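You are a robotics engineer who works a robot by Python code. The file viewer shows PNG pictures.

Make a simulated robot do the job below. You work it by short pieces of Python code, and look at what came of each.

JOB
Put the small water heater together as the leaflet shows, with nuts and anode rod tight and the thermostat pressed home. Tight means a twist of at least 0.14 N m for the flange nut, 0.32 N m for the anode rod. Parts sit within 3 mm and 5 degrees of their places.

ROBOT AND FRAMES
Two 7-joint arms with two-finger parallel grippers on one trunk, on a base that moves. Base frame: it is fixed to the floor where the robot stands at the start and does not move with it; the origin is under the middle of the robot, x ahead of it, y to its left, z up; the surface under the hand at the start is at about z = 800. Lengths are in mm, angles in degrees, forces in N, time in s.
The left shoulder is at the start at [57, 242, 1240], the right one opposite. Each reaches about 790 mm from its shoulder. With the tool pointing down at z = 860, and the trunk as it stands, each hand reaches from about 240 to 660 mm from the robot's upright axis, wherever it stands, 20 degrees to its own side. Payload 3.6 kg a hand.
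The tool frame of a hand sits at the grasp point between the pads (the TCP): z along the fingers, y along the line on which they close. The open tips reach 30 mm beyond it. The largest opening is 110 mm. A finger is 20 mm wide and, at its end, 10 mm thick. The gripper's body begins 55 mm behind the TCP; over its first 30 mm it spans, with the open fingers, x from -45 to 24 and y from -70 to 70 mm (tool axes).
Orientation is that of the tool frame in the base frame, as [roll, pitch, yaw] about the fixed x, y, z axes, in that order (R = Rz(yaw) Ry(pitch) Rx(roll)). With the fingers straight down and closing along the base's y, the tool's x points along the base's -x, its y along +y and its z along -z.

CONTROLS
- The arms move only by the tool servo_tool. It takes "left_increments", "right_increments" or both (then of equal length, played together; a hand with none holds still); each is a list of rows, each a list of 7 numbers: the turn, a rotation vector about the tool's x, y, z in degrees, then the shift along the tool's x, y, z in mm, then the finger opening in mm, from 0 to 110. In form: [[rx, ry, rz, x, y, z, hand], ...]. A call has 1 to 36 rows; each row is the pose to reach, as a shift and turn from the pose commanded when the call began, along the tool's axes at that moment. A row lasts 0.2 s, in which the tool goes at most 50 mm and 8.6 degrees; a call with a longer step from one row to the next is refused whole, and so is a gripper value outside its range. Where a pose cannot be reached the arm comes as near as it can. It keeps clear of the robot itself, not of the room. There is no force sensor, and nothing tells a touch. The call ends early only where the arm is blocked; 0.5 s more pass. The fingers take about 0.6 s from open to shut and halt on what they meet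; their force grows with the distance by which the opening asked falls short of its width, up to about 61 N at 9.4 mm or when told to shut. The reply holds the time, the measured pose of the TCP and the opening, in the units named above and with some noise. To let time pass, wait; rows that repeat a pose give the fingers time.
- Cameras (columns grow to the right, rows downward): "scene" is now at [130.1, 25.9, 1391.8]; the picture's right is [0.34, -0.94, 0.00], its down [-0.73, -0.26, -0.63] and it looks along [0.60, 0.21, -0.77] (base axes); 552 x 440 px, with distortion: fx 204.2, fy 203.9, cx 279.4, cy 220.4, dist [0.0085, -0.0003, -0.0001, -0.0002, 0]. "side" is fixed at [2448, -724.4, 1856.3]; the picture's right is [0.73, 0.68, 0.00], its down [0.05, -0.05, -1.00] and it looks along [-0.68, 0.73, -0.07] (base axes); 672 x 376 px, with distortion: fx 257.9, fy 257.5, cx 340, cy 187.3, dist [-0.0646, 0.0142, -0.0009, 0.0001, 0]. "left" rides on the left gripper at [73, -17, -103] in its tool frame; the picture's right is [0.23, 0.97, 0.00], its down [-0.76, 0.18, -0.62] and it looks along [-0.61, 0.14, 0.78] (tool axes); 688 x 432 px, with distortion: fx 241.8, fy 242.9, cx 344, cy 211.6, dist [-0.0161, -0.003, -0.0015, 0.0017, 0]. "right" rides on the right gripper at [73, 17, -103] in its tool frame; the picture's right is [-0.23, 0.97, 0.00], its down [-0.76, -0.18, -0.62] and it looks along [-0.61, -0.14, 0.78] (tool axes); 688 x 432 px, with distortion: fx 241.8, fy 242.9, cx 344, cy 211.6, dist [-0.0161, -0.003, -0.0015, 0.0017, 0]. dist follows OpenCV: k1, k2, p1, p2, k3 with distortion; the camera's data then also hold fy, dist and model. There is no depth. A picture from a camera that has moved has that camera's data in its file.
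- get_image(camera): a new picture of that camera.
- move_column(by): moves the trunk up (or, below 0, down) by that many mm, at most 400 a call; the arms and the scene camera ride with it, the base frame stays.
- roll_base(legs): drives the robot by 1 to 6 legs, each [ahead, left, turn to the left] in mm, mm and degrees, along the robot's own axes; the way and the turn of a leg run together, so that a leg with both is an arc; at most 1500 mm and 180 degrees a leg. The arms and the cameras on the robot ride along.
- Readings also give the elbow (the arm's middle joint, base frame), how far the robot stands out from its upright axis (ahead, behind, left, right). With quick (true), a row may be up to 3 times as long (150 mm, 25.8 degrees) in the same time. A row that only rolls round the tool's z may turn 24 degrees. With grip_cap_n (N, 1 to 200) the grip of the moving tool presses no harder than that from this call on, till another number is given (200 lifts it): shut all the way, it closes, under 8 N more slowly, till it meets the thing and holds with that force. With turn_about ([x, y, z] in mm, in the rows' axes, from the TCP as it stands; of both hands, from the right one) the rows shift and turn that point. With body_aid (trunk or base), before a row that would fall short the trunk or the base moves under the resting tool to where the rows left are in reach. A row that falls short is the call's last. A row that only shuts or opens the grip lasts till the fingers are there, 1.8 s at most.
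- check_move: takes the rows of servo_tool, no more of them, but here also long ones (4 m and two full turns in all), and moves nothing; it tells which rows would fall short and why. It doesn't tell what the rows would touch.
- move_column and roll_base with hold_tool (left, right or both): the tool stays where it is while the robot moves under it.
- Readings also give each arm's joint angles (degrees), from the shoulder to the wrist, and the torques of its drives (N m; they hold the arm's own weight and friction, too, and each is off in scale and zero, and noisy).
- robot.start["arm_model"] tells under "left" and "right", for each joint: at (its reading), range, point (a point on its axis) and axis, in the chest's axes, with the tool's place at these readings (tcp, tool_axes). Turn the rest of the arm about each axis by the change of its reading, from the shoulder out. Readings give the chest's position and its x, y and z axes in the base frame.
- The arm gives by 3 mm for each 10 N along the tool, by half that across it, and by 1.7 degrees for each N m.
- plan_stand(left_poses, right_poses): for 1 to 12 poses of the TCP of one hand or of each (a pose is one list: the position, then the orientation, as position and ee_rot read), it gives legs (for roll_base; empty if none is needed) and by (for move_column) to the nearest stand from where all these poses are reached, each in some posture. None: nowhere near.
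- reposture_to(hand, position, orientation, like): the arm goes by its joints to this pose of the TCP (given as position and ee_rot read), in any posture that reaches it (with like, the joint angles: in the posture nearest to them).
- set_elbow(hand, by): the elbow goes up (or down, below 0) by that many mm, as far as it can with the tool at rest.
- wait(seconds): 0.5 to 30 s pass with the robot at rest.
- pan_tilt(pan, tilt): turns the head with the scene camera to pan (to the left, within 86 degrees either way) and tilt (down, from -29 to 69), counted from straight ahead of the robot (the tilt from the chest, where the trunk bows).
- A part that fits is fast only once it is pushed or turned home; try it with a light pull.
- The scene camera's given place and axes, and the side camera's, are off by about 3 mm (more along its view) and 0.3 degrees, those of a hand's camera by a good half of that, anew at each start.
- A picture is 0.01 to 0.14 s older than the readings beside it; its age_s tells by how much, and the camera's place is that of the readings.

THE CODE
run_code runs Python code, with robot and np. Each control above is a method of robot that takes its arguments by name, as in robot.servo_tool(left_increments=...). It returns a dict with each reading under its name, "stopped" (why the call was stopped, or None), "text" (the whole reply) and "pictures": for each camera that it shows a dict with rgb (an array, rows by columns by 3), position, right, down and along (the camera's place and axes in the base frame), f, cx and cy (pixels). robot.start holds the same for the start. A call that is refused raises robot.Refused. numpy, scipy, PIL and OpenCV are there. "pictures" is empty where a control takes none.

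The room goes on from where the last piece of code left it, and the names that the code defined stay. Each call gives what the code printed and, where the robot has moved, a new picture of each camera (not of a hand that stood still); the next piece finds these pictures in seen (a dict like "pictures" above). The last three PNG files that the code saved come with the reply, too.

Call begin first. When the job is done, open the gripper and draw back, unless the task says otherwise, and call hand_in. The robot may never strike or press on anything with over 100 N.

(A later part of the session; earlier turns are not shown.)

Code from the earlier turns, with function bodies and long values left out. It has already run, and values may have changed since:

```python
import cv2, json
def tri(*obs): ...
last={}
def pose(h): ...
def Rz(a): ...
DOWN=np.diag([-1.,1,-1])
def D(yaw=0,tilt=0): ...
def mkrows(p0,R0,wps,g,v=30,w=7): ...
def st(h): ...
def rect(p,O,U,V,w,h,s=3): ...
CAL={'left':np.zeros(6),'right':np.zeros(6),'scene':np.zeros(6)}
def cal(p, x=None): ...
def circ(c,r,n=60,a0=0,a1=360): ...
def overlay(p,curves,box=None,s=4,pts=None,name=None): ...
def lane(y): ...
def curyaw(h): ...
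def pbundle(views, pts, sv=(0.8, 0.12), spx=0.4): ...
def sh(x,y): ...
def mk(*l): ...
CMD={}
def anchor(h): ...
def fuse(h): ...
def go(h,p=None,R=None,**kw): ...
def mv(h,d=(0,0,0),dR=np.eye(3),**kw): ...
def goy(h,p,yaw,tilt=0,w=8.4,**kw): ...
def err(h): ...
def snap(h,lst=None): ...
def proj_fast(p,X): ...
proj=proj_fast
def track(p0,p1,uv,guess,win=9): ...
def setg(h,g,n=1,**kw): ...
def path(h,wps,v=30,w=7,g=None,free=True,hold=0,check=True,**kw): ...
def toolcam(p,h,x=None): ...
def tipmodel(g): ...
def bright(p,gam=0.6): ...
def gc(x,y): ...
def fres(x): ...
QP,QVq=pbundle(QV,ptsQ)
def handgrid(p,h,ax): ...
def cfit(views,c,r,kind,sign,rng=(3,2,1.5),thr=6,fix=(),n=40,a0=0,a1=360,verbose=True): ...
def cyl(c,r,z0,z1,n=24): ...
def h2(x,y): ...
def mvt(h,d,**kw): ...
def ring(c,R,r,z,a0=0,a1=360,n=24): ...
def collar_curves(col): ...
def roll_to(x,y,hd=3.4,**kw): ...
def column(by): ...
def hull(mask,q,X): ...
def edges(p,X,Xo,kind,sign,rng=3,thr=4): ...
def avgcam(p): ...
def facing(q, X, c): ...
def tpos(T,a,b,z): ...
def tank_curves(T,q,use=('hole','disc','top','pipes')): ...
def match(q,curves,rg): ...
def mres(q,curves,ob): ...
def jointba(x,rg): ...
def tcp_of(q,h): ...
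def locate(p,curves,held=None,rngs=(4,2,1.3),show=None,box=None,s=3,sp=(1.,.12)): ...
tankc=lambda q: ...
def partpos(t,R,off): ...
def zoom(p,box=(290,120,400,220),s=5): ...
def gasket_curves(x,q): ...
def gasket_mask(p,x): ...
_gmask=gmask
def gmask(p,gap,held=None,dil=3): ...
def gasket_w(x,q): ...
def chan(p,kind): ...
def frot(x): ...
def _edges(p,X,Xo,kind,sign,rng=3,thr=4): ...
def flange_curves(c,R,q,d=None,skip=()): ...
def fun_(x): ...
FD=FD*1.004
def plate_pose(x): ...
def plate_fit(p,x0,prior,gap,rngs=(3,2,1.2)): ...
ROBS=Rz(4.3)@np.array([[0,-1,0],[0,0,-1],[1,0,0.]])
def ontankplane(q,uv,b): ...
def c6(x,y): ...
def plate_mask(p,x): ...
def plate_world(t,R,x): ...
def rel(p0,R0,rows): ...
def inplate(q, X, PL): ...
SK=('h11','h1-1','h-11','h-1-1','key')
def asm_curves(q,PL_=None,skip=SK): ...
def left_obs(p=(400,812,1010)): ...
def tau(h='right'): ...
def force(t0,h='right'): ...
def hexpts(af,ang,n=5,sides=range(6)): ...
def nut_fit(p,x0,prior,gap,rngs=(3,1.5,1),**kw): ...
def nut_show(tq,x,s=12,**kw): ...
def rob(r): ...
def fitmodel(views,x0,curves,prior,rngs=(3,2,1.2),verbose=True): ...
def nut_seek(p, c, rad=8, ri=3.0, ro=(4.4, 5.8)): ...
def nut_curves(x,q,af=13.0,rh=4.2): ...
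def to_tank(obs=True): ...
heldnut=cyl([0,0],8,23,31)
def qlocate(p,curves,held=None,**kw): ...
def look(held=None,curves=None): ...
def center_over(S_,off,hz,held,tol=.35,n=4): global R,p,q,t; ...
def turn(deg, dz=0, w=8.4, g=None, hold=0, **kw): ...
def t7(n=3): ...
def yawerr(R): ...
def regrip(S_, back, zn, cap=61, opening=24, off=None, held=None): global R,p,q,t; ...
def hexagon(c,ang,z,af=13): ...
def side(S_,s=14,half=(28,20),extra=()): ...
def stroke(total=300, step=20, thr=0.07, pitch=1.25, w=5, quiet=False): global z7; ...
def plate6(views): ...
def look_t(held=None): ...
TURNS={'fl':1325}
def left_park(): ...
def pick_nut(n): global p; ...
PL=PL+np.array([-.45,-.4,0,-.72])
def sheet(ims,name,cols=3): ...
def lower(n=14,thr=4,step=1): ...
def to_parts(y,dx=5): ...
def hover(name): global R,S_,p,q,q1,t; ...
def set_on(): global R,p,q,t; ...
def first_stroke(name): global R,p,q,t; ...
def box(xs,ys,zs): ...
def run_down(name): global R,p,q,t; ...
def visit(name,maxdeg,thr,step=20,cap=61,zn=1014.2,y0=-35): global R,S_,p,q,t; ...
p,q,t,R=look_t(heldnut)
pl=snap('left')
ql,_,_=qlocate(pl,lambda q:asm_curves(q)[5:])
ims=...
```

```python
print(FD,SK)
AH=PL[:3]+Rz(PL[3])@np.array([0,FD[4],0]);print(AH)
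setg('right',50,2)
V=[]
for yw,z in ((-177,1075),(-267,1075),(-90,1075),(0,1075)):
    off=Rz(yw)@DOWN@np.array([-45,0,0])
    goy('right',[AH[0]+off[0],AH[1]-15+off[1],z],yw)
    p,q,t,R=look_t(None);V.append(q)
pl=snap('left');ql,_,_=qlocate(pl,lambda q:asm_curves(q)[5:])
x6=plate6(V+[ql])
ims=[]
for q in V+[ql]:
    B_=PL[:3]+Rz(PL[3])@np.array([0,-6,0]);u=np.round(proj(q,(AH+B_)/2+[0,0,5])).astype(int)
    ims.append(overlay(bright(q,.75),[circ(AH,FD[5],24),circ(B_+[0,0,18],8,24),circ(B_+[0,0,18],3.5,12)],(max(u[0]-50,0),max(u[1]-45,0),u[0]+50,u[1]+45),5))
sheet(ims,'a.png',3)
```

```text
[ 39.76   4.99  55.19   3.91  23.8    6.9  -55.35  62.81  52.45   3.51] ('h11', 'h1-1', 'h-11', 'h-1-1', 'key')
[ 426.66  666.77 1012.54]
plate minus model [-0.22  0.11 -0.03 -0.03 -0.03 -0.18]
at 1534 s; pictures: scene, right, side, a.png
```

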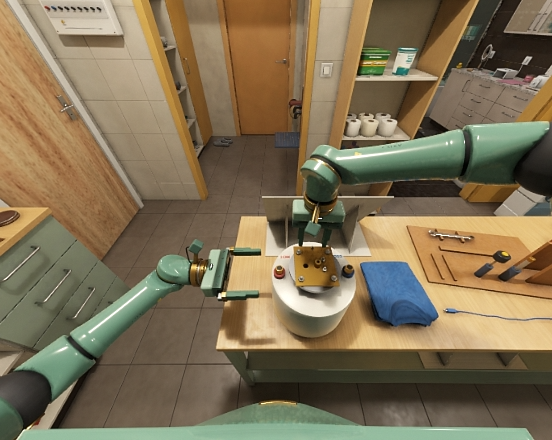

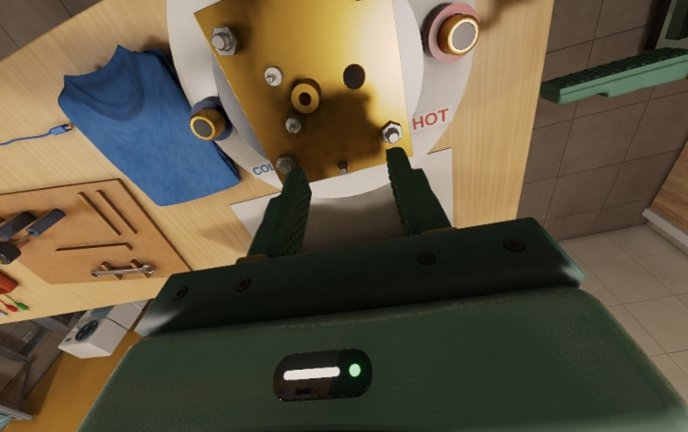

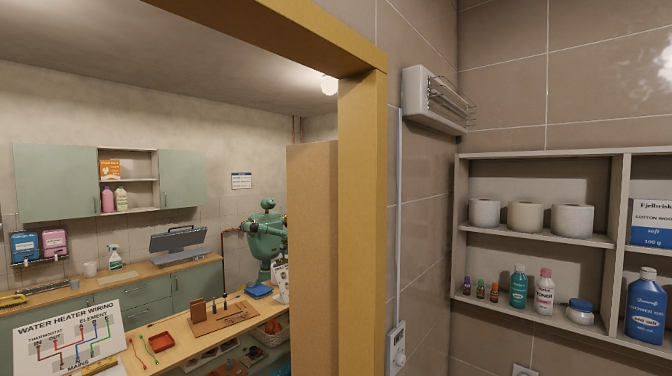

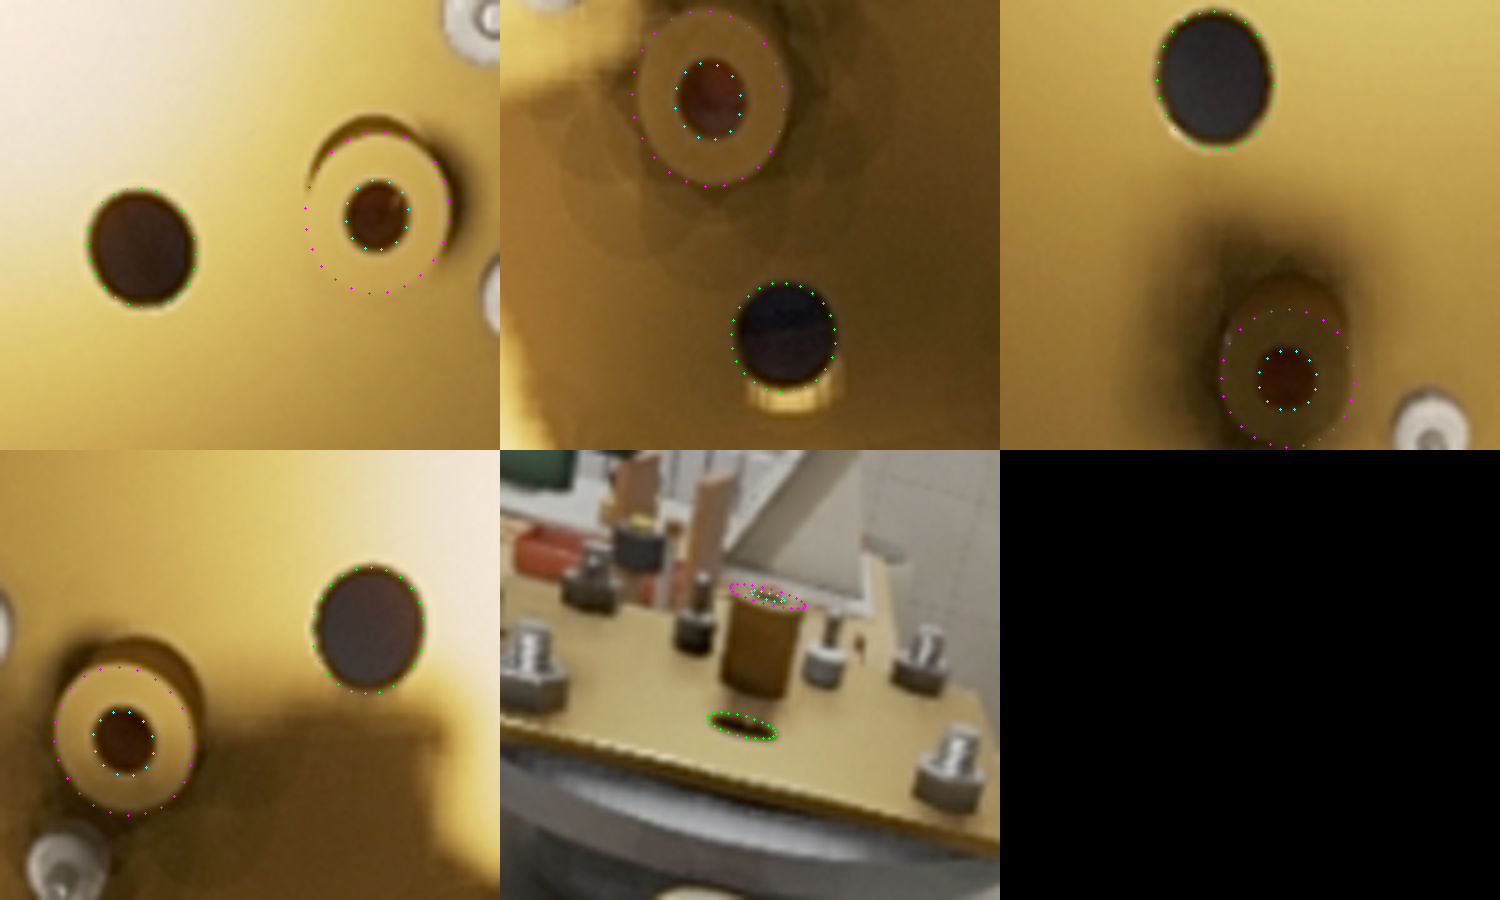

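```python
PL=PL+np.array([-.2,.15,0,0]);AH=PL[:3]+Rz(PL[3])@np.array([0,FD[4],0]);BH=PL[:3]+Rz(PL[3])@np.array([0,-6,18]);print(AH,BH,QP)
mv('right',(0,0,40));goy('right',None,-177)
to_parts(160)
A0=np.array([549,-52,927.]);VA=[]
for yw,d,z in ((-186,(-50,0),1000),(-186,(0,0),990),(-126,(-5,0),990),(-66,(0,0),990)):
    goy('right',[A0[0]+d[0],A0[1]+d[1],z],yw);p=snap('right');VA.append(cal(avgcam(p),CAL['right']));st('right')
ims=[]
for q in VA:
    u=np.round(proj(q,A0-[0,0,15])).astype(int);ims.append(overlay(bright(q,.8),[circ(A0,7.5,12)],(max(u[0]-40,0),max(u[1]-40,0),u[0]+40,u[1]+40),7))
sheet(ims,'a.png',2)
```

```text
[ 426.46  666.92 1012.54] [ 428.25  637.17 1030.54] {'nut1': array([652.28, -62.28, 826.77]), 'nut2': array([657.35, -12.9 , 826.76]), 'nut3': array([662.36,  36.43, 826.4 ]), 'nut4': array([667.52,  85.59, 826.8 ]), 'blue': array([596.32, -56.52, 825.68]), 'thermo': array([557.14,  27.14, 937.58]), 'anode_top': array([548.86, -51.98, 930.15]), 'anode_hold': array([549.29, -52.55, 868.62]), 'th_hold': array([556.96,  27.04, 869.07]), 'strip_a': array([659.73, -81.9 , 820.03]), 'strip_b': array([678.32, 103.38, 819.99])}
left elbow [161.3, 1227.3, 1221.6]
base [ 57.9 165.9   3.7] None [516.0, 316.0, 581.0, 531.0]
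chest [107.2, 167.8, 1188.7] None
right [ 482.7  -28.  1029.9] [179.9   0.3   3.4] gap 49.7 q [ 102.1   53.3  -88.1  121.2 -122.9  113.9   30.8] stop None
left [ 441.6  334.  1204.5] [  7.2 -89.9  87.7] gap 109.4 q [ 46.3  58.2 -22.  123.8 -55.5  57.8 -64.8] stop None
left elbow [222.7, 675.1, 1068.2]
right [500.5 -54.  997.5] [-179.9    0.    -6.1] gap 49.7 q [  97.6   56.5  -88.8  118.4 -125.8  110.3   36. ] stop None
right [550.7 -51.7 988.4] [-179.8   -0.5   -6. ] gap 49.7 q [  97.1   51.4  -89.7  106.5 -126.   108.3   30.2] stop None
right [542.5 -51.  990.2] [179.8  -0.1  54. ] gap 49.7 q [ 103.    51.5  -97.   108.  -121.   103.7  -26.6] stop None
right [550.6 -50.8 990.3] [179.9   0.1 114.1] gap 49.7 q [ 108.    50.4 -103.5  106.4 -116.3   99.1  -85.8] stop None
at 1561 s; pictures: scene, right, left, side, a.png
```

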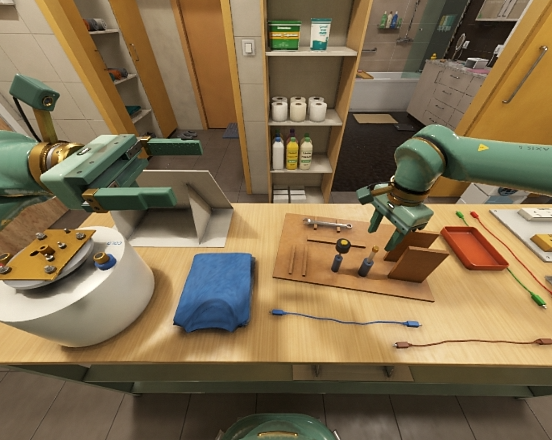

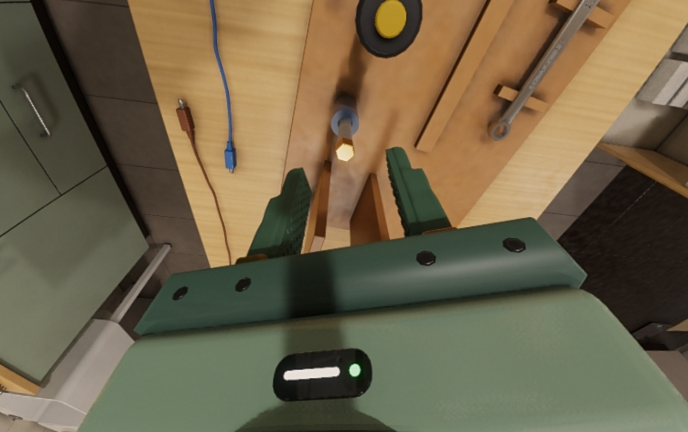

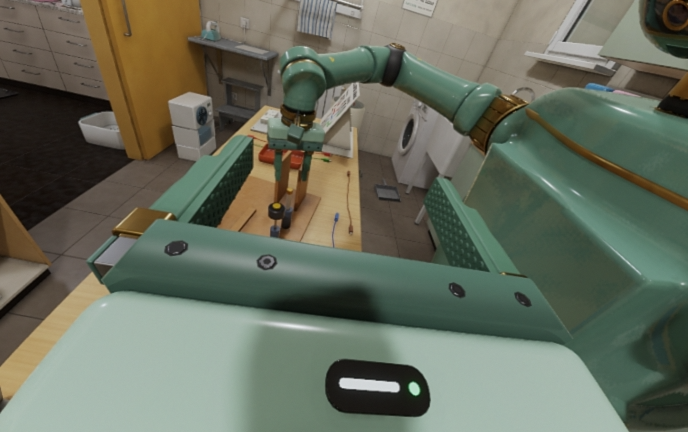

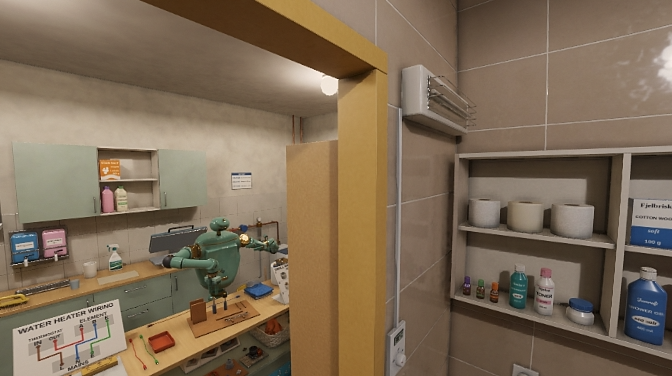

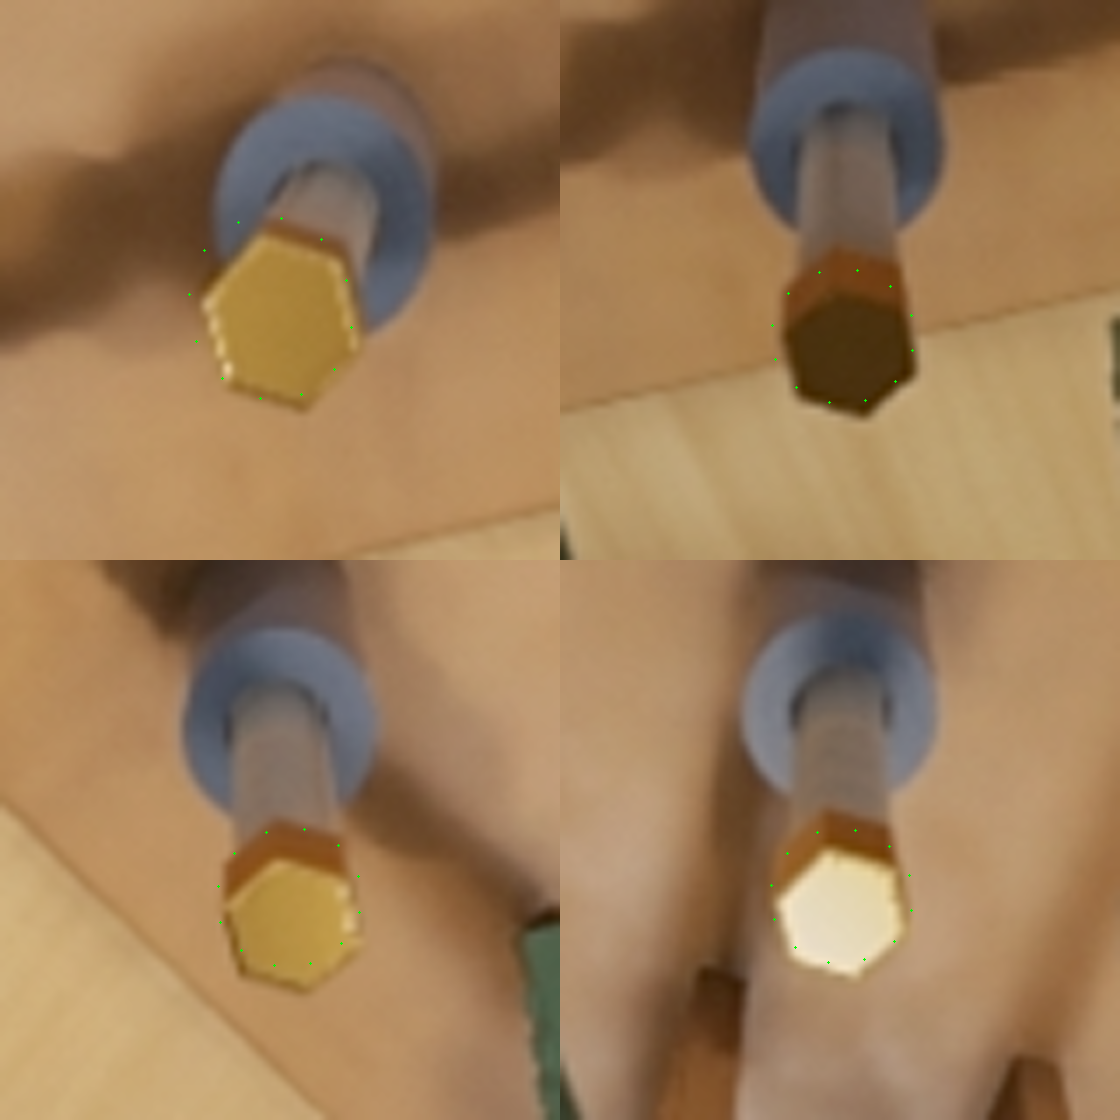

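```python
org=[]
for q in VA:
    u=np.round(proj(q,A0-[0,0,15])).astype(int);org.append(np.array([max(u[0]-40,0),max(u[1]-40,0)]))
px=lambda i,a,b:org[i]+(np.array([a,b])+.5)/7-.5
AT,res=tri(*[(VA[i],*px(i,*u)) for i,u in enumerate([(282,321),(289,356),(293,366),(281,354)])]);print(AT,res)
AHo,res=tri(*[(VA[i],*px(i,*u)) for i,u in enumerate([(325,215),(287,147),(279,165),(280,147)])]);print(AHo,res)
def hexring(c,af,ang,n=4):
    a=np.radians(ang+60*np.arange(7));P=np.c_[np.cos(a),np.sin(a),0*a]*af/np.sqrt(3)
    return np.array(c)+np.vstack([P[i]+(P[i+1]-P[i])*s for i in range(6) for s in np.arange(n)/n])
ims=[]
for i,q in enumerate(VA):
    o=org[i];ims.append(overlay(bright(q,.8),[hexring(AT,13,-6),hexring(AT-[0,0,10],13,-6),circ(AHo,6,16),circ(AHo,14,24)],(o[0]+15,o[1],o[0]+70,o[1]+65),9))
sheet(ims,'a.png',2)
```

```text
[548.53 -52.78 930.74] [array([-0.8, -0.1]), array([ 0.3, -0.2]), array([-0.1, -0.6]), array([-0.8,  0.7])]
[548.53 -52.85 866.5 ] [array([-0.5,  0.2]), array([ 0.2, -0.2]), array([ 0. , -0.6]), array([-0.6,  0.5])]
at 1561 s; pictures: a.png
```

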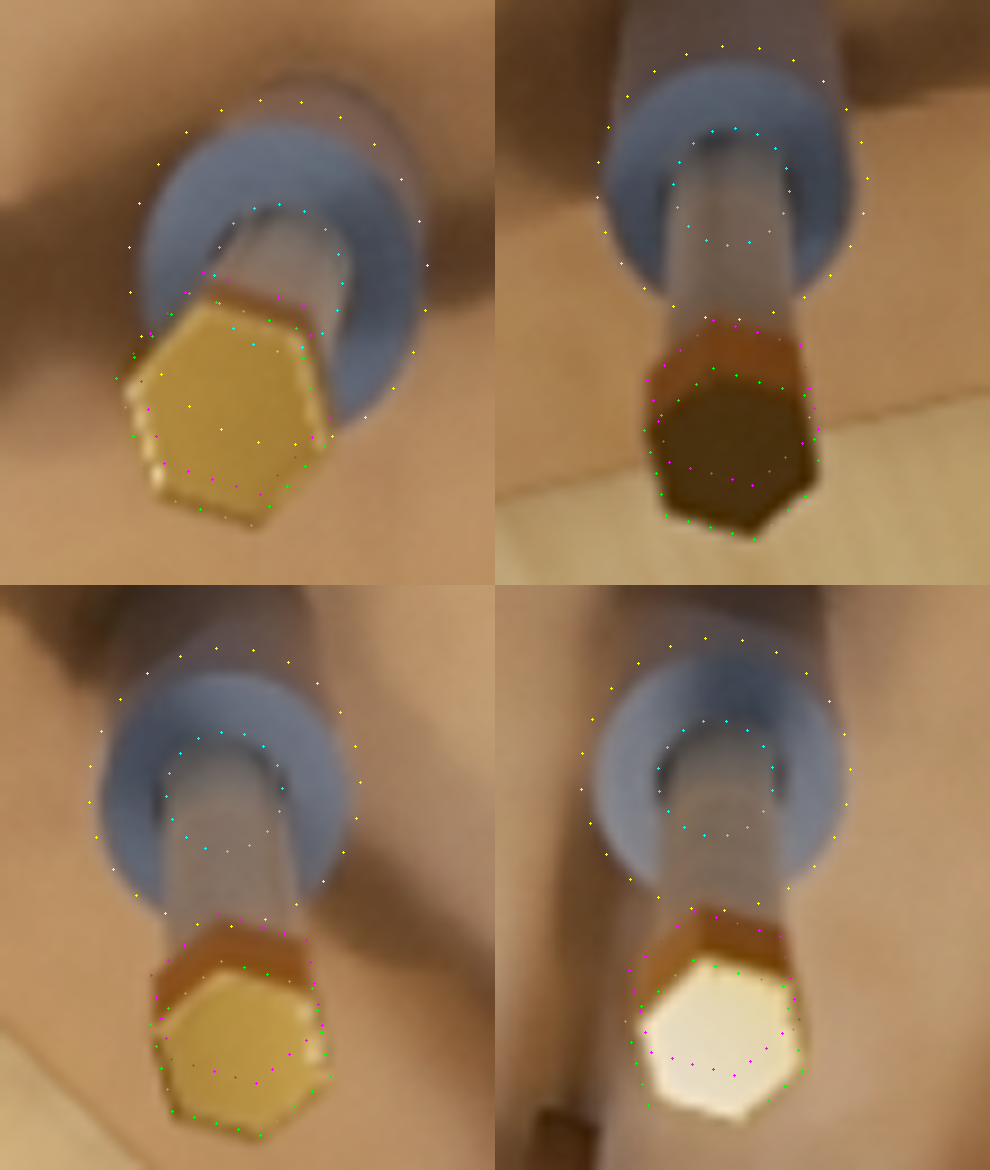

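```python
def hex_curves(x,q):
    X,N=hexpts(13,x[3],6);c=np.array(x[:3]);return [(c+X,c+X+.3*N,'rgb',0,4)]
def hex_fit(p,x0,prior,gap,rngs=(3,1.5,1)):
    tq=toolcam(p,'right');tq['mask']=_gmask(p,gap,dil=0)
    return fitmodel([tq],x0,hex_curves,np.array(prior),rngs),tq
def hex_show(tq,x,s=8):
    u=np.round(proj(tq,x[:3])).astype(int);return overlay(bright(tq,.7),[hexring(x[:3],13,x[3]),hexring(np.array(x[:3])+[0,0,10],13,x[3])],(u[0]-25,u[1]-28,u[0]+25,u[1]+22),s)
setg('right',30,2)
goy('right',[AT[0],AT[1],990],-186);go('right',[AT[0],AT[1],968],v=8);ims=[]
p=snap('right');xa,tq=hex_fit(p,[0,0,968-AT[2],0],[2,2,.3,10],30,(4,2,1));ims.append(hex_show(tq,xa))
mvt('right',(xa[0],xa[1],968-AT[2]-21),v=4,free=False)
p=snap('right');xa,tq=hex_fit(p,[0,0,21,0],[2,2,.3,10],30,(3,2,1));ims.append(hex_show(tq,xa));st('right')
sheet(ims,'a.png',2)
```

```text
fit [ 0.92 -0.06 37.33 -0.26] n 35 med 0.14
fit [-0.15 -0.46 21.05  1.13] n 35 med 0.13
right [548.8 -53.2 952.1] [180.   -0.1  -6. ] gap 29.9 q [  91.5   51.2  -89.2  105.8 -128.5  105.    31.4] stop None
at 1568 s; pictures: scene, right, side, a.png
```

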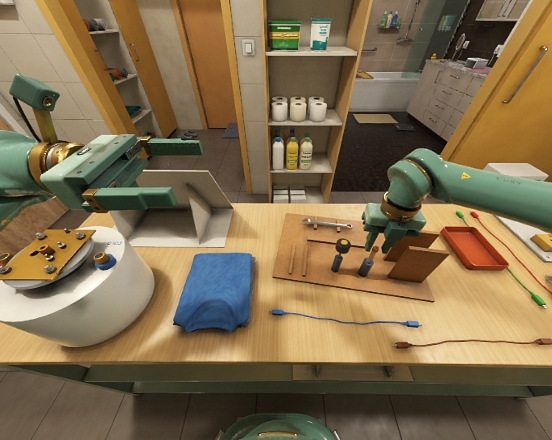

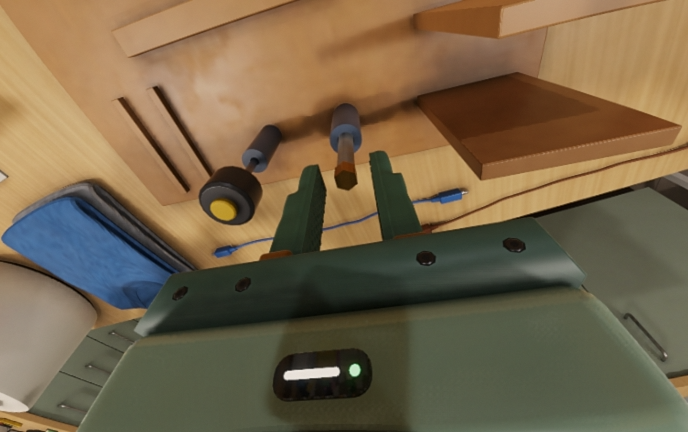

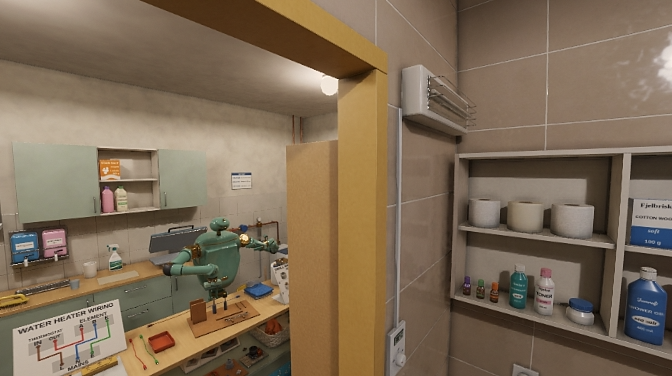

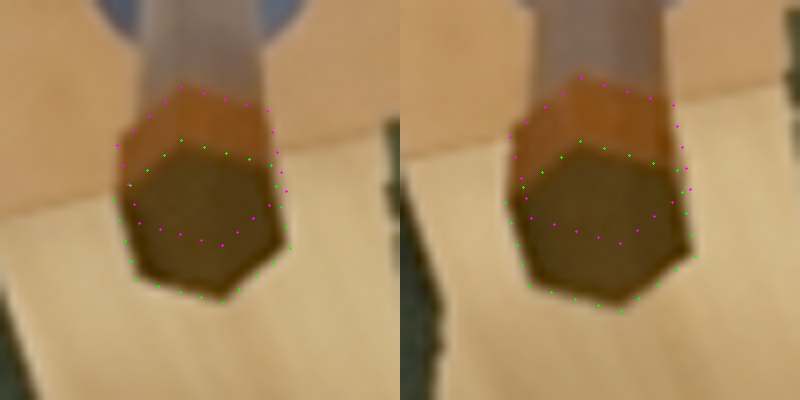

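```python
mvt('right',(0,-.3,0),free=False);t0=tau()
setg('right',0,4,grip_cap_n=50);print('gap',last['right_finger_gap'],force(t0))
mv('right',(0,0,6),v=3,free=False);print(force(t0));mv('right',(0,0,30),v=6,free=False);print(force(t0));mv('right',(0,0,45),v=8,free=False);st('right')
ps=snap('scene');pl=snap('left');p=snap('right')
xa,tq=hex_fit(p,[0,0,21,0],[2,2,.3,10],12,(2,1))
t_,R_=pose('right');ims=[zoom(p,(310,90,385,200),6)]
for c in (ps,pl):
    u=np.round(proj(c,t_-[0,0,90])).astype(int);ims.append(zoom(c,(u[0]-35,u[1]-55,u[0]+35,u[1]+55),6))
sheet(ims,'a.png',3)
```

```text
gap 11.8 [ 0.1   0.35 -0.06]
[-0.38 -0.76 -0.45]
[-1.27 -1.72  1.37]
right [ 549.3  -51.2 1033.7] [-180.     0.1   -6. ] gap 11.8 q [ 101.9   51.   -87.8  105.9 -124.8  115.5   26.4] stop None
fit [-0.26  0.02 21.01  0.72] n 15 med 0.15
at 1575 s; pictures: scene, right, side, a.png
```

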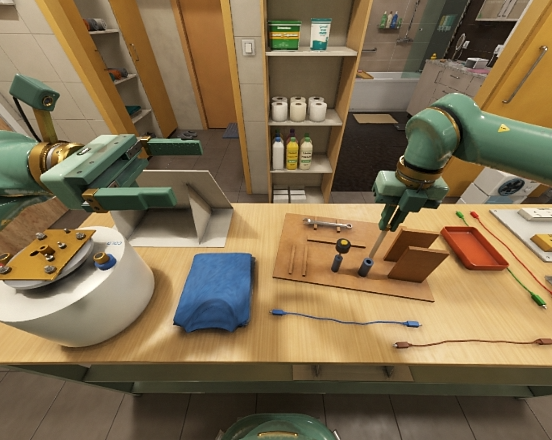

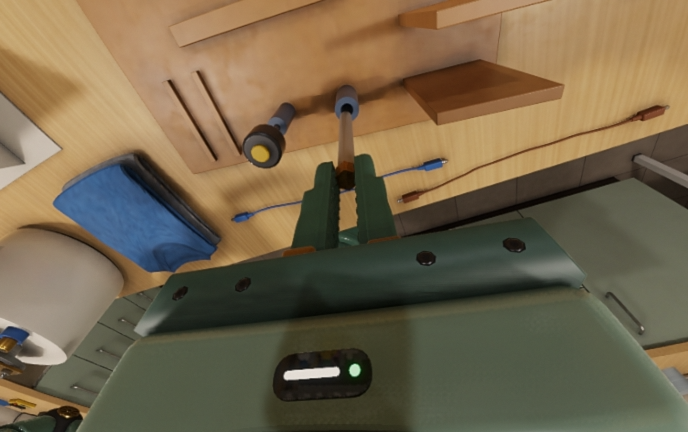

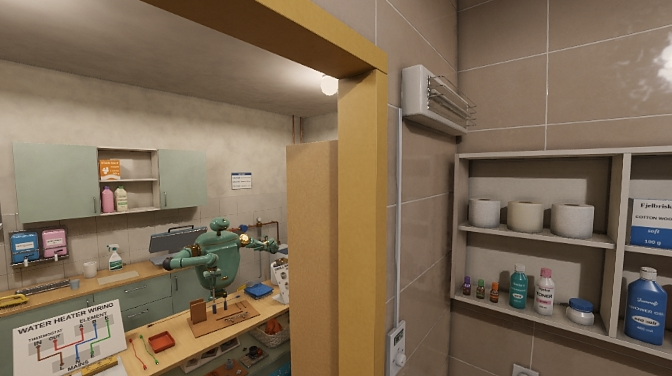

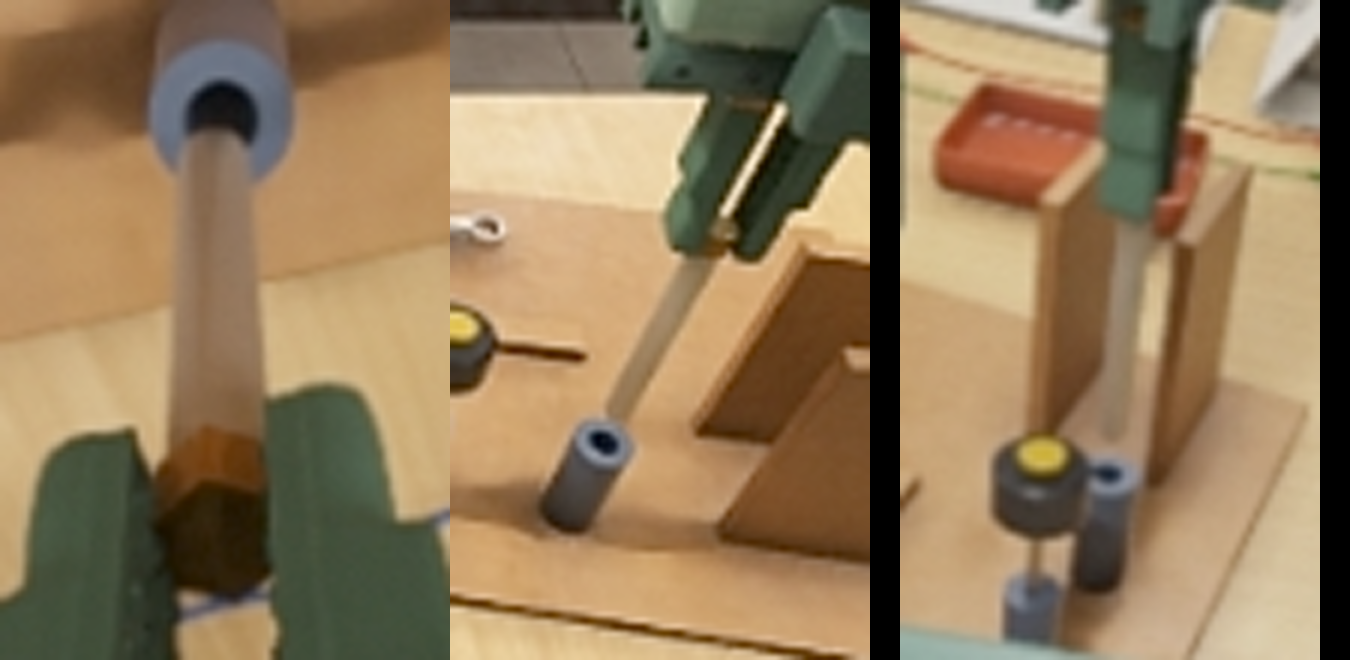

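```python
mv('right',(0,0,1100-CMD['right'][0][2]),v=15)
go('right',[500,CMD['right'][0][1],1100],D(-180),v=20)
column(1310-last['chest position'][2])
assert pose('left')[0][2]>1200 and pose('right')[0][2]>1200
roll_to(lane(720)-8,715)
go('left',[390,860,1150],ROBS,v=25);left_obs();st('left');st('right')
heldrod=np.vstack([cyl([0,0],8.5,20,32),cyl([0,0],7,32,143)])
goy('right',[AH[0],AH[1],1200],-177,v=15);st('right')
for z in (1175,1045):
  for yw in (25,-60,-177,-275):
    p0,R0=CMD['right'];rows=mkrows(p0,R0,[(np.array([AH[0],AH[1],z]),D(-177+(yw+177)*k/3)) for k in (1,2,3)],0,150,25)
    print(z,yw,robot.check_move(right_increments=rel(p0,R0,rows))['text'][:200])
```

```text
chest [77.9, 164.7, 1309.2] None
base [  7.3 716.4   3.1] None [529.0, 317.0, 563.0, 532.0]
left [ 400.3  812.  1011.4] [100.7 -89.7  -6.2] gap 109.4 q [  19.7   33.9  -37.4   91.8  -68.9   67.  -113.3] stop None
right [ 450.5  491.7 1221.7] [-180.    -0.3   -0.4] gap 11.8 q [ 107.2   51.8  -88.4  108.1 -120.7  122.7   18.4] stop None
right [ 425.8  667.7 1198.5] [-179.8   -0.3    3.1] gap 11.8 q [ 101.2   24.6  -84.5  103.5 -121.7  119.    39.4] stop None
1175 25 every row is in reach
1175 -60 every row is in reach
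1175 -177 every row is in reach
1175 -275 every row is in reach
1045 25 every row is in reach
1045 -60 every row is in reach
1045 -177 every row is in reach
1045 -275 every row is in reach
at 1592 s; pictures: scene, right, left, side
```

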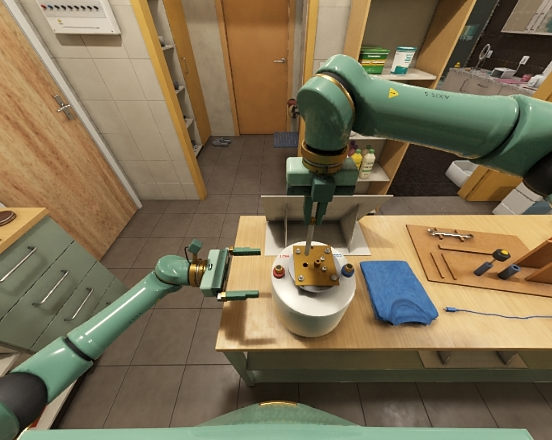

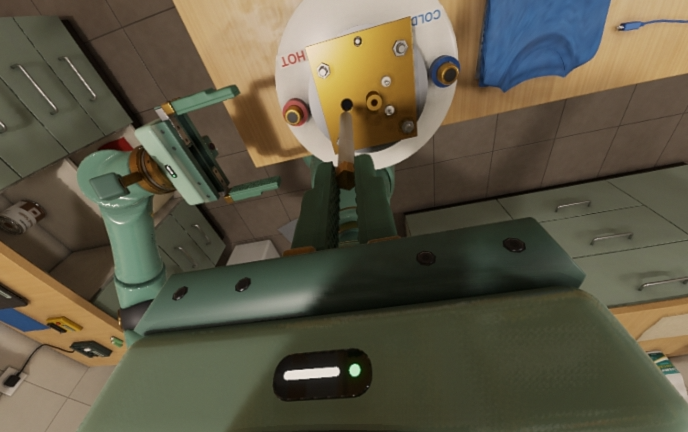

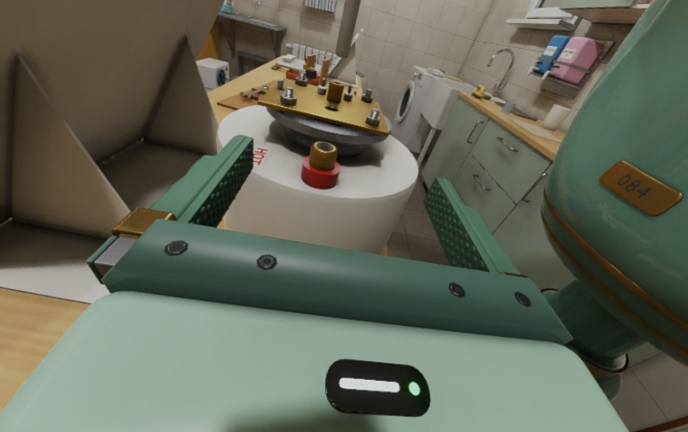

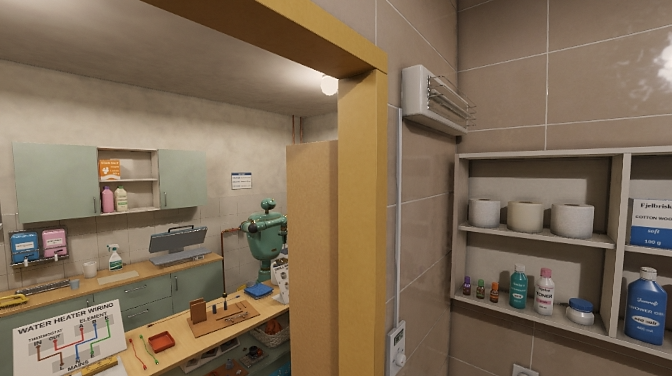

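```python
def align_views(H,r,zs=(0,30),half=16,s=14,held=None):
    # rectified upright planes through the hole's axis, from both hand cameras, with the wanted outline drawn
    global p,q,t,R
    p,q,t,R=look(held);pl=snap('left');ql,_,_=qlocate(pl,asm_curves);out=[]
    for c in (q,ql):
        d=H-c['position'];U=np.cross(d,[0,0,1]);U/=np.linalg.norm(U);top=zs[1];hh=zs[1]-zs[0]+10
        im=rect(bright(c,.8),H+[0,0,top]-U*half,U,np.array([0,0,-1.]),2*half,hh,s).copy()
        for k in range(zs[0],top,2):
            y=int((top-k)*s);cv2.line(im,(0,y),(10,y),(255,0,0),1);cv2.putText(im,str(k),(12,y+4),0,.35,(255,255,255),1)
            for x in (-r,0,r): cv2.circle(im,(int((half+x)*s),y),1,(0,255,0),-1)
        print('right of picture =',np.round(U,2));out.append(im)
    return out
go('right',[AH[0],AH[1],1160],v=8)
ims=align_views(AH,6,(0,40),held=heldrod);print(partpos(t,R,[0,0,141])-AH);sheet(ims,'a.png',2)
```

```text
right of picture = [ 0.18  0.98 -0.  ]
right of picture = [-1.   -0.07  0.  ]
[1.23 0.14 6.85]
at 1595 s; pictures: scene, right, side, a.png
```

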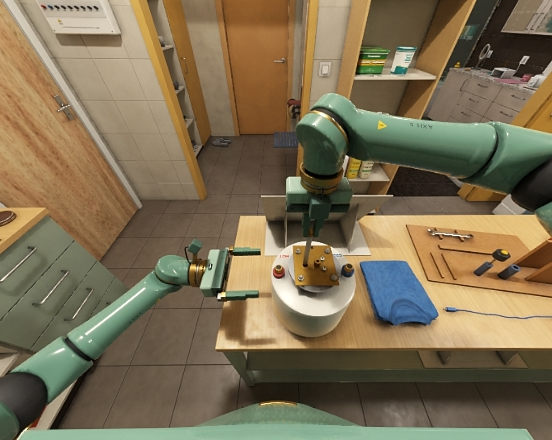

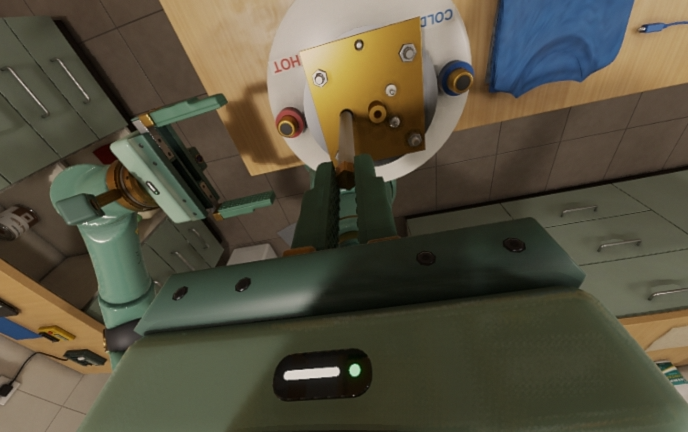

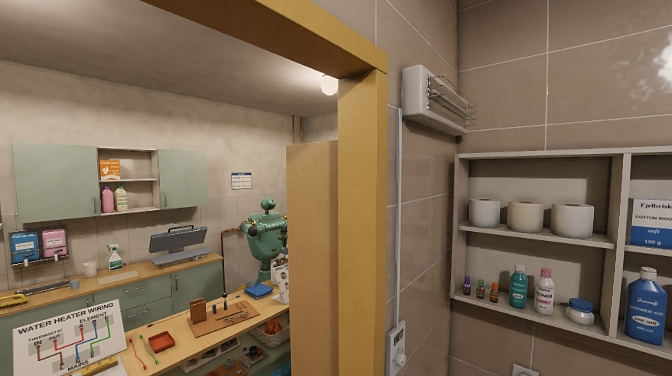

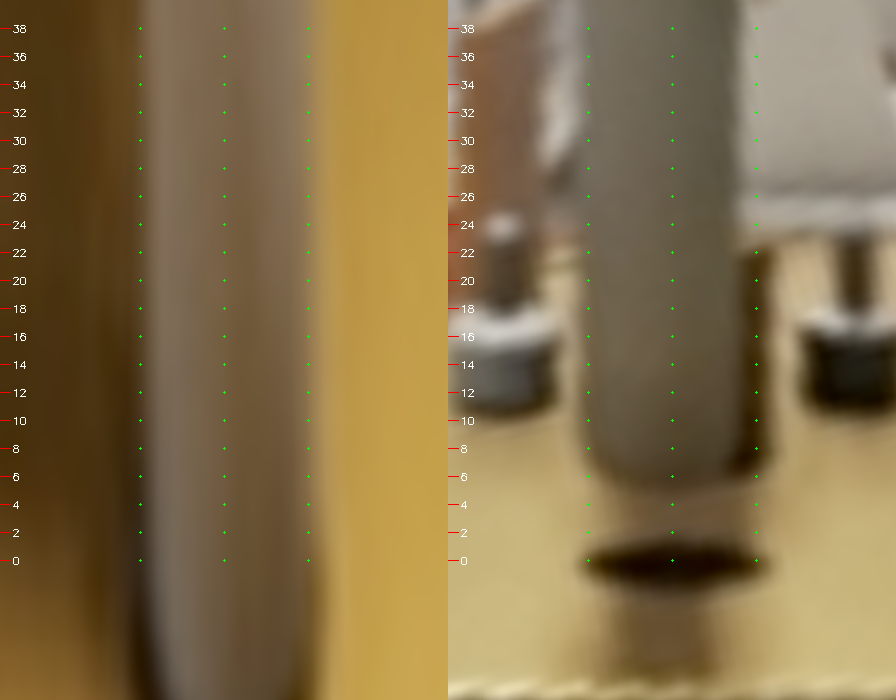

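```python
mv('right',(-.9,-.4,-3),v=3,free=False)
F=lower(8,3.5,1.5)
assert F[2]<3.5
ims=align_views(AH,5.5,(0,40),held=heldrod);print(partpos(t,R,[0,0,141])-AH)
sheet(ims,'a.png',2)
```

```text
1155.4 0.5 -1.3 -0.0
   1153.9 -0.1 -1.8 0.7
   1152.4 0.2 -1.3 0.1
   1150.9 0.8 0.2 -1.7
   1149.4 0.3 -1.5 0.2
   1147.9 -0.0 -1.6 0.6
   1146.4 0.1 0.1 0.1
   1144.9 0.6 0.2 -1.5
right of picture = [ 0.2   0.98 -0.  ]
right of picture = [-1.   -0.07  0.  ]
[-0.93 -1.15 -8.62]
at 1602 s; pictures: scene, right, side, a.png
```

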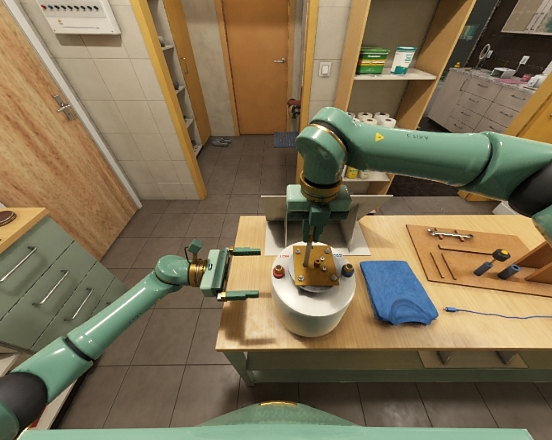

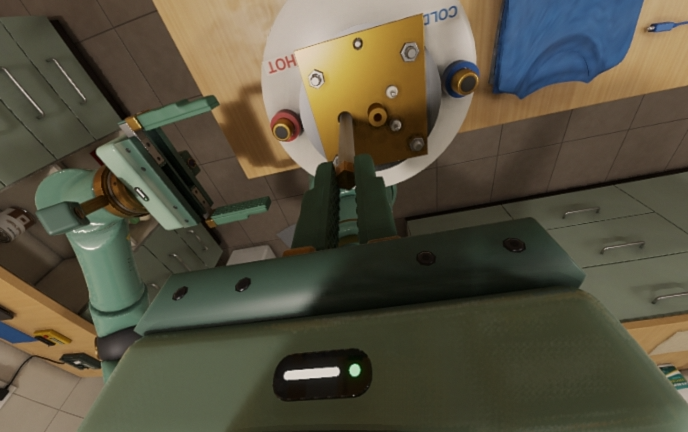

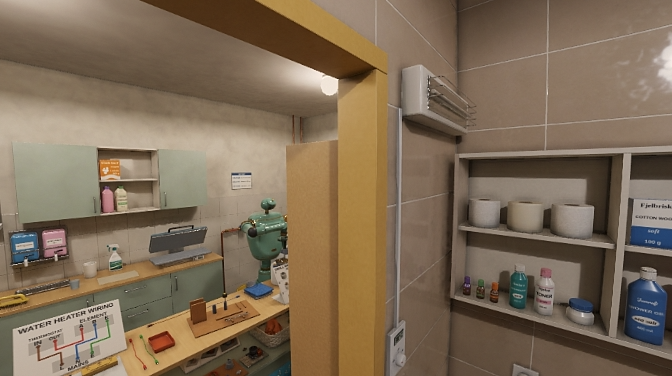

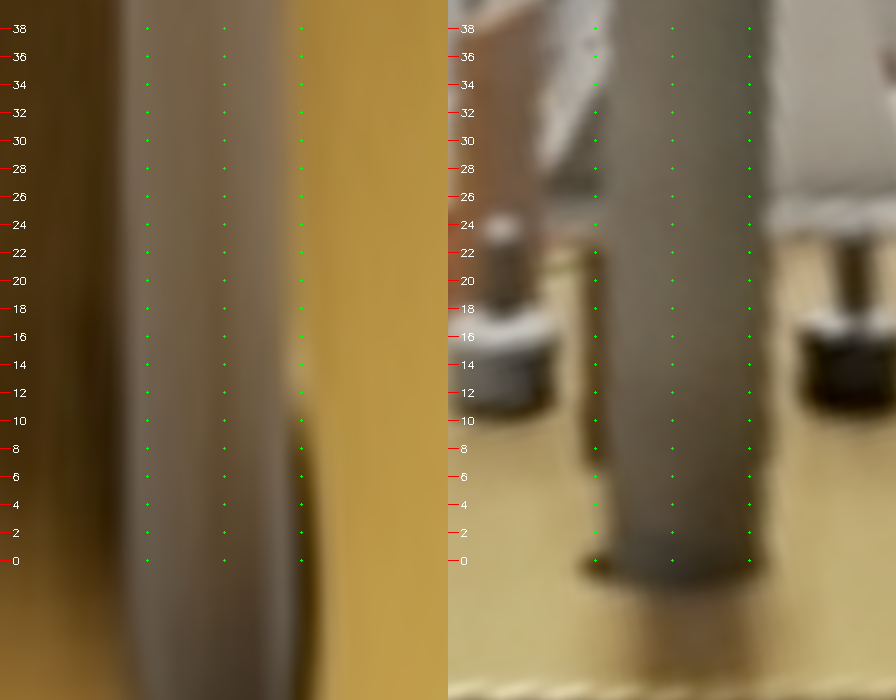

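```python
mv('right',(.7,.8,0),v=3,free=False)
for k in range(4):
    F=lower(4,4,4.8)
    p,q,t,R=look(heldrod);d=t[2]-AH[2];e=AH-partpos(t,R,[0,0,d]);print('off',-e[:2],'head',partpos(t,R,[0,0,31])-AH)
    if F[2]>4: break
    mv('right',np.r_[e[:2]*.5,0],v=3,free=False)
ims=align_views(AH,5.5,(0,40),held=heldrod);print(partpos(t,R,[0,0,31])-AH)
sheet(ims,'a.png',2)
```

```text
1139.6 0.1 0.2 -0.4
   1134.8 0.3 -1.0 -0.4
   1130.0 0.2 -0.6 0.1
   1125.2 0.6 0.0 -0.5
off [-0.97  0.25] head [-1.51 -0.3  82.34]
   1119.9 -0.3 0.5 0.2
   1115.1 -0.1 1.1 0.2
   1110.3 0.1 0.2 -0.4
   1105.5 0.1 0.1 0.2
off [0.42 0.63] head [ 0.08  0.26 62.43]
   1100.2 0.2 -0.6 -0.3
   1095.4 -0.2 -0.8 -0.3
   1090.6 -0.3 -0.7 0.0
   1085.8 0.2 0.1 -0.0
off [0.51 0.57] head [ 0.27  0.29 43.78]
   1080.5 0.0 -0.3 -0.2
   1075.7 -0.1 0.7 0.0
   1070.9 0.3 -0.6 -0.2
   1066.1 0.3 0.4 0.0
off [-0.58 -0.1 ] head [-0.72 -0.25 23.51]
right of picture = [ 0.18  0.98 -0.  ]
right of picture = [-1.   -0.07  0.  ]
[-0.69 -0.25 23.5 ]
at 1618 s; pictures: scene, right, side, a.png
```

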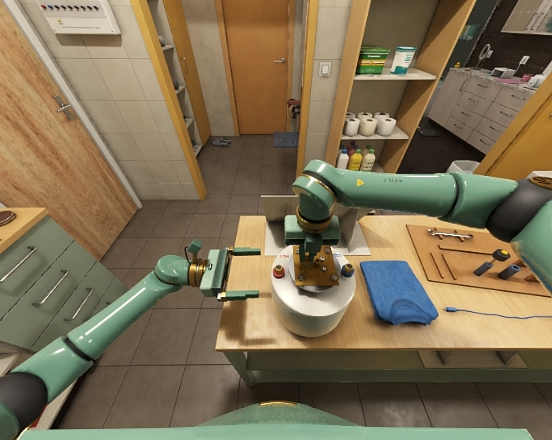

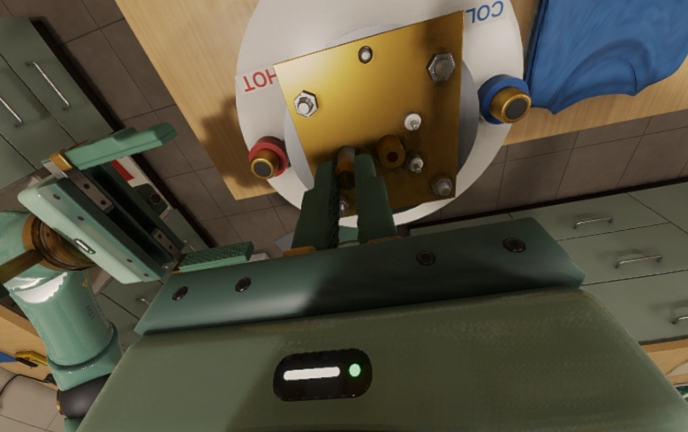

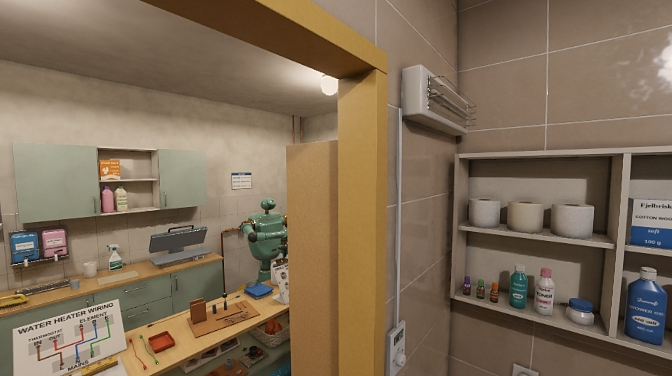

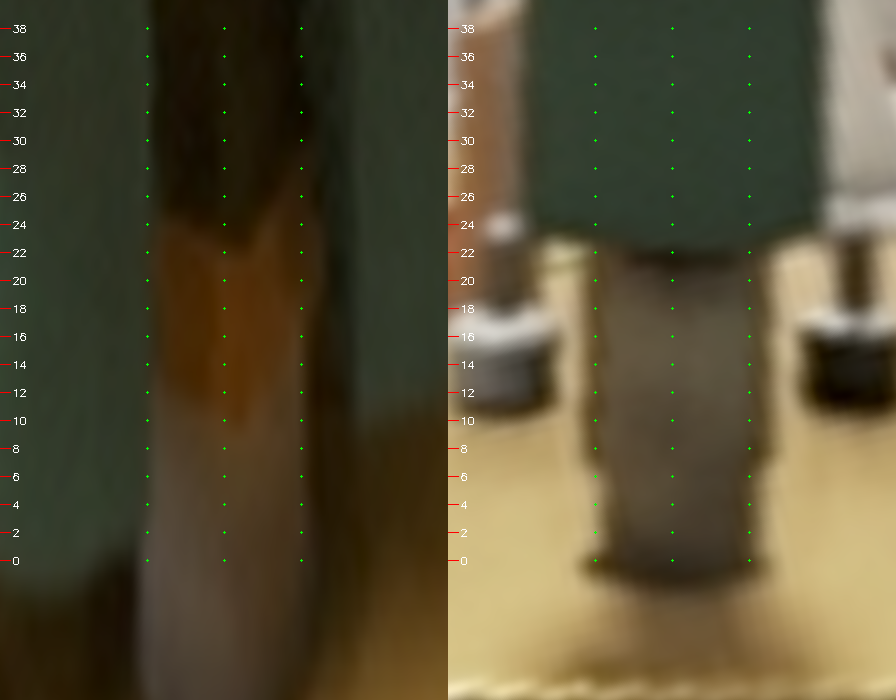

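```python
mv('right',(.4,0,0),free=False);turn(-202);st('right')
for i in range(3):
    p,q,t,R=look(heldrod);e=AH-partpos(t,R,[-.2,0,31]);print(-e)
    if np.linalg.norm(e[:2])<.5: break
    mv('right',np.r_[e[:2]*.6,0],v=3,free=False)
F=lower(22,4,1)
ims=align_views(AH,5.5,(0,24),held=heldrod);print(partpos(t,R,[0,0,31])-AH)
xa,tq=hex_fit(p,[0,0,21,0],[1,.3,1,3],12,(2,1))
sheet([zoom(p,(300,120,400,220),5),ims[1]],'a.png',2)
```

```text
right [ 427.5  666.5 1065.7] [-179.8   -0.6 -155.1] gap 11.8 q [ 104.7   21.1 -113.   103.7 -107.2   82.9 -146.6] stop None
[ 1.09 -0.34 23.41]
[ 0.67 -0.26 24.  ]
[ 0.08 -0.3  23.48]
   1064.6 -0.0 0.7 -0.2
   1063.6 -0.2 0.2 1.1
   1062.6 -0.2 -1.2 1.8
   1061.6 -0.3 0.2 0.9
   1060.6 0.2 0.0 0.6
   1059.6 -0.2 -1.1 1.8
   1058.6 0.0 -0.5 1.2
   1057.6 0.1 -0.9 1.0
   1056.6 -0.1 -0.9 0.9
   1055.6 -0.1 0.1 0.9
   1054.6 0.2 -1.0 1.1
   1053.6 0.0 -0.9 1.2
   1052.6 0.5 -0.8 0.9
   1051.6 0.1 -0.3 -0.6
   1050.6 -0.1 -0.8 1.1
   1049.6 0.1 0.5 0.3
   1048.6 0.4 -0.4 0.5
   1047.6 -0.3 -1.4 1.3
   1046.6 -1.3 -1.5 5.5
right of picture = [ 0.21 -0.98  0.  ]
right of picture = [-1.   -0.07  0.  ]
[-0.18 -0.08  5.18]
fit [ 0.01 -0.02 20.99  0.08] n 10 med 0.15
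at 1638 s; pictures: scene, right, side, a.png
```

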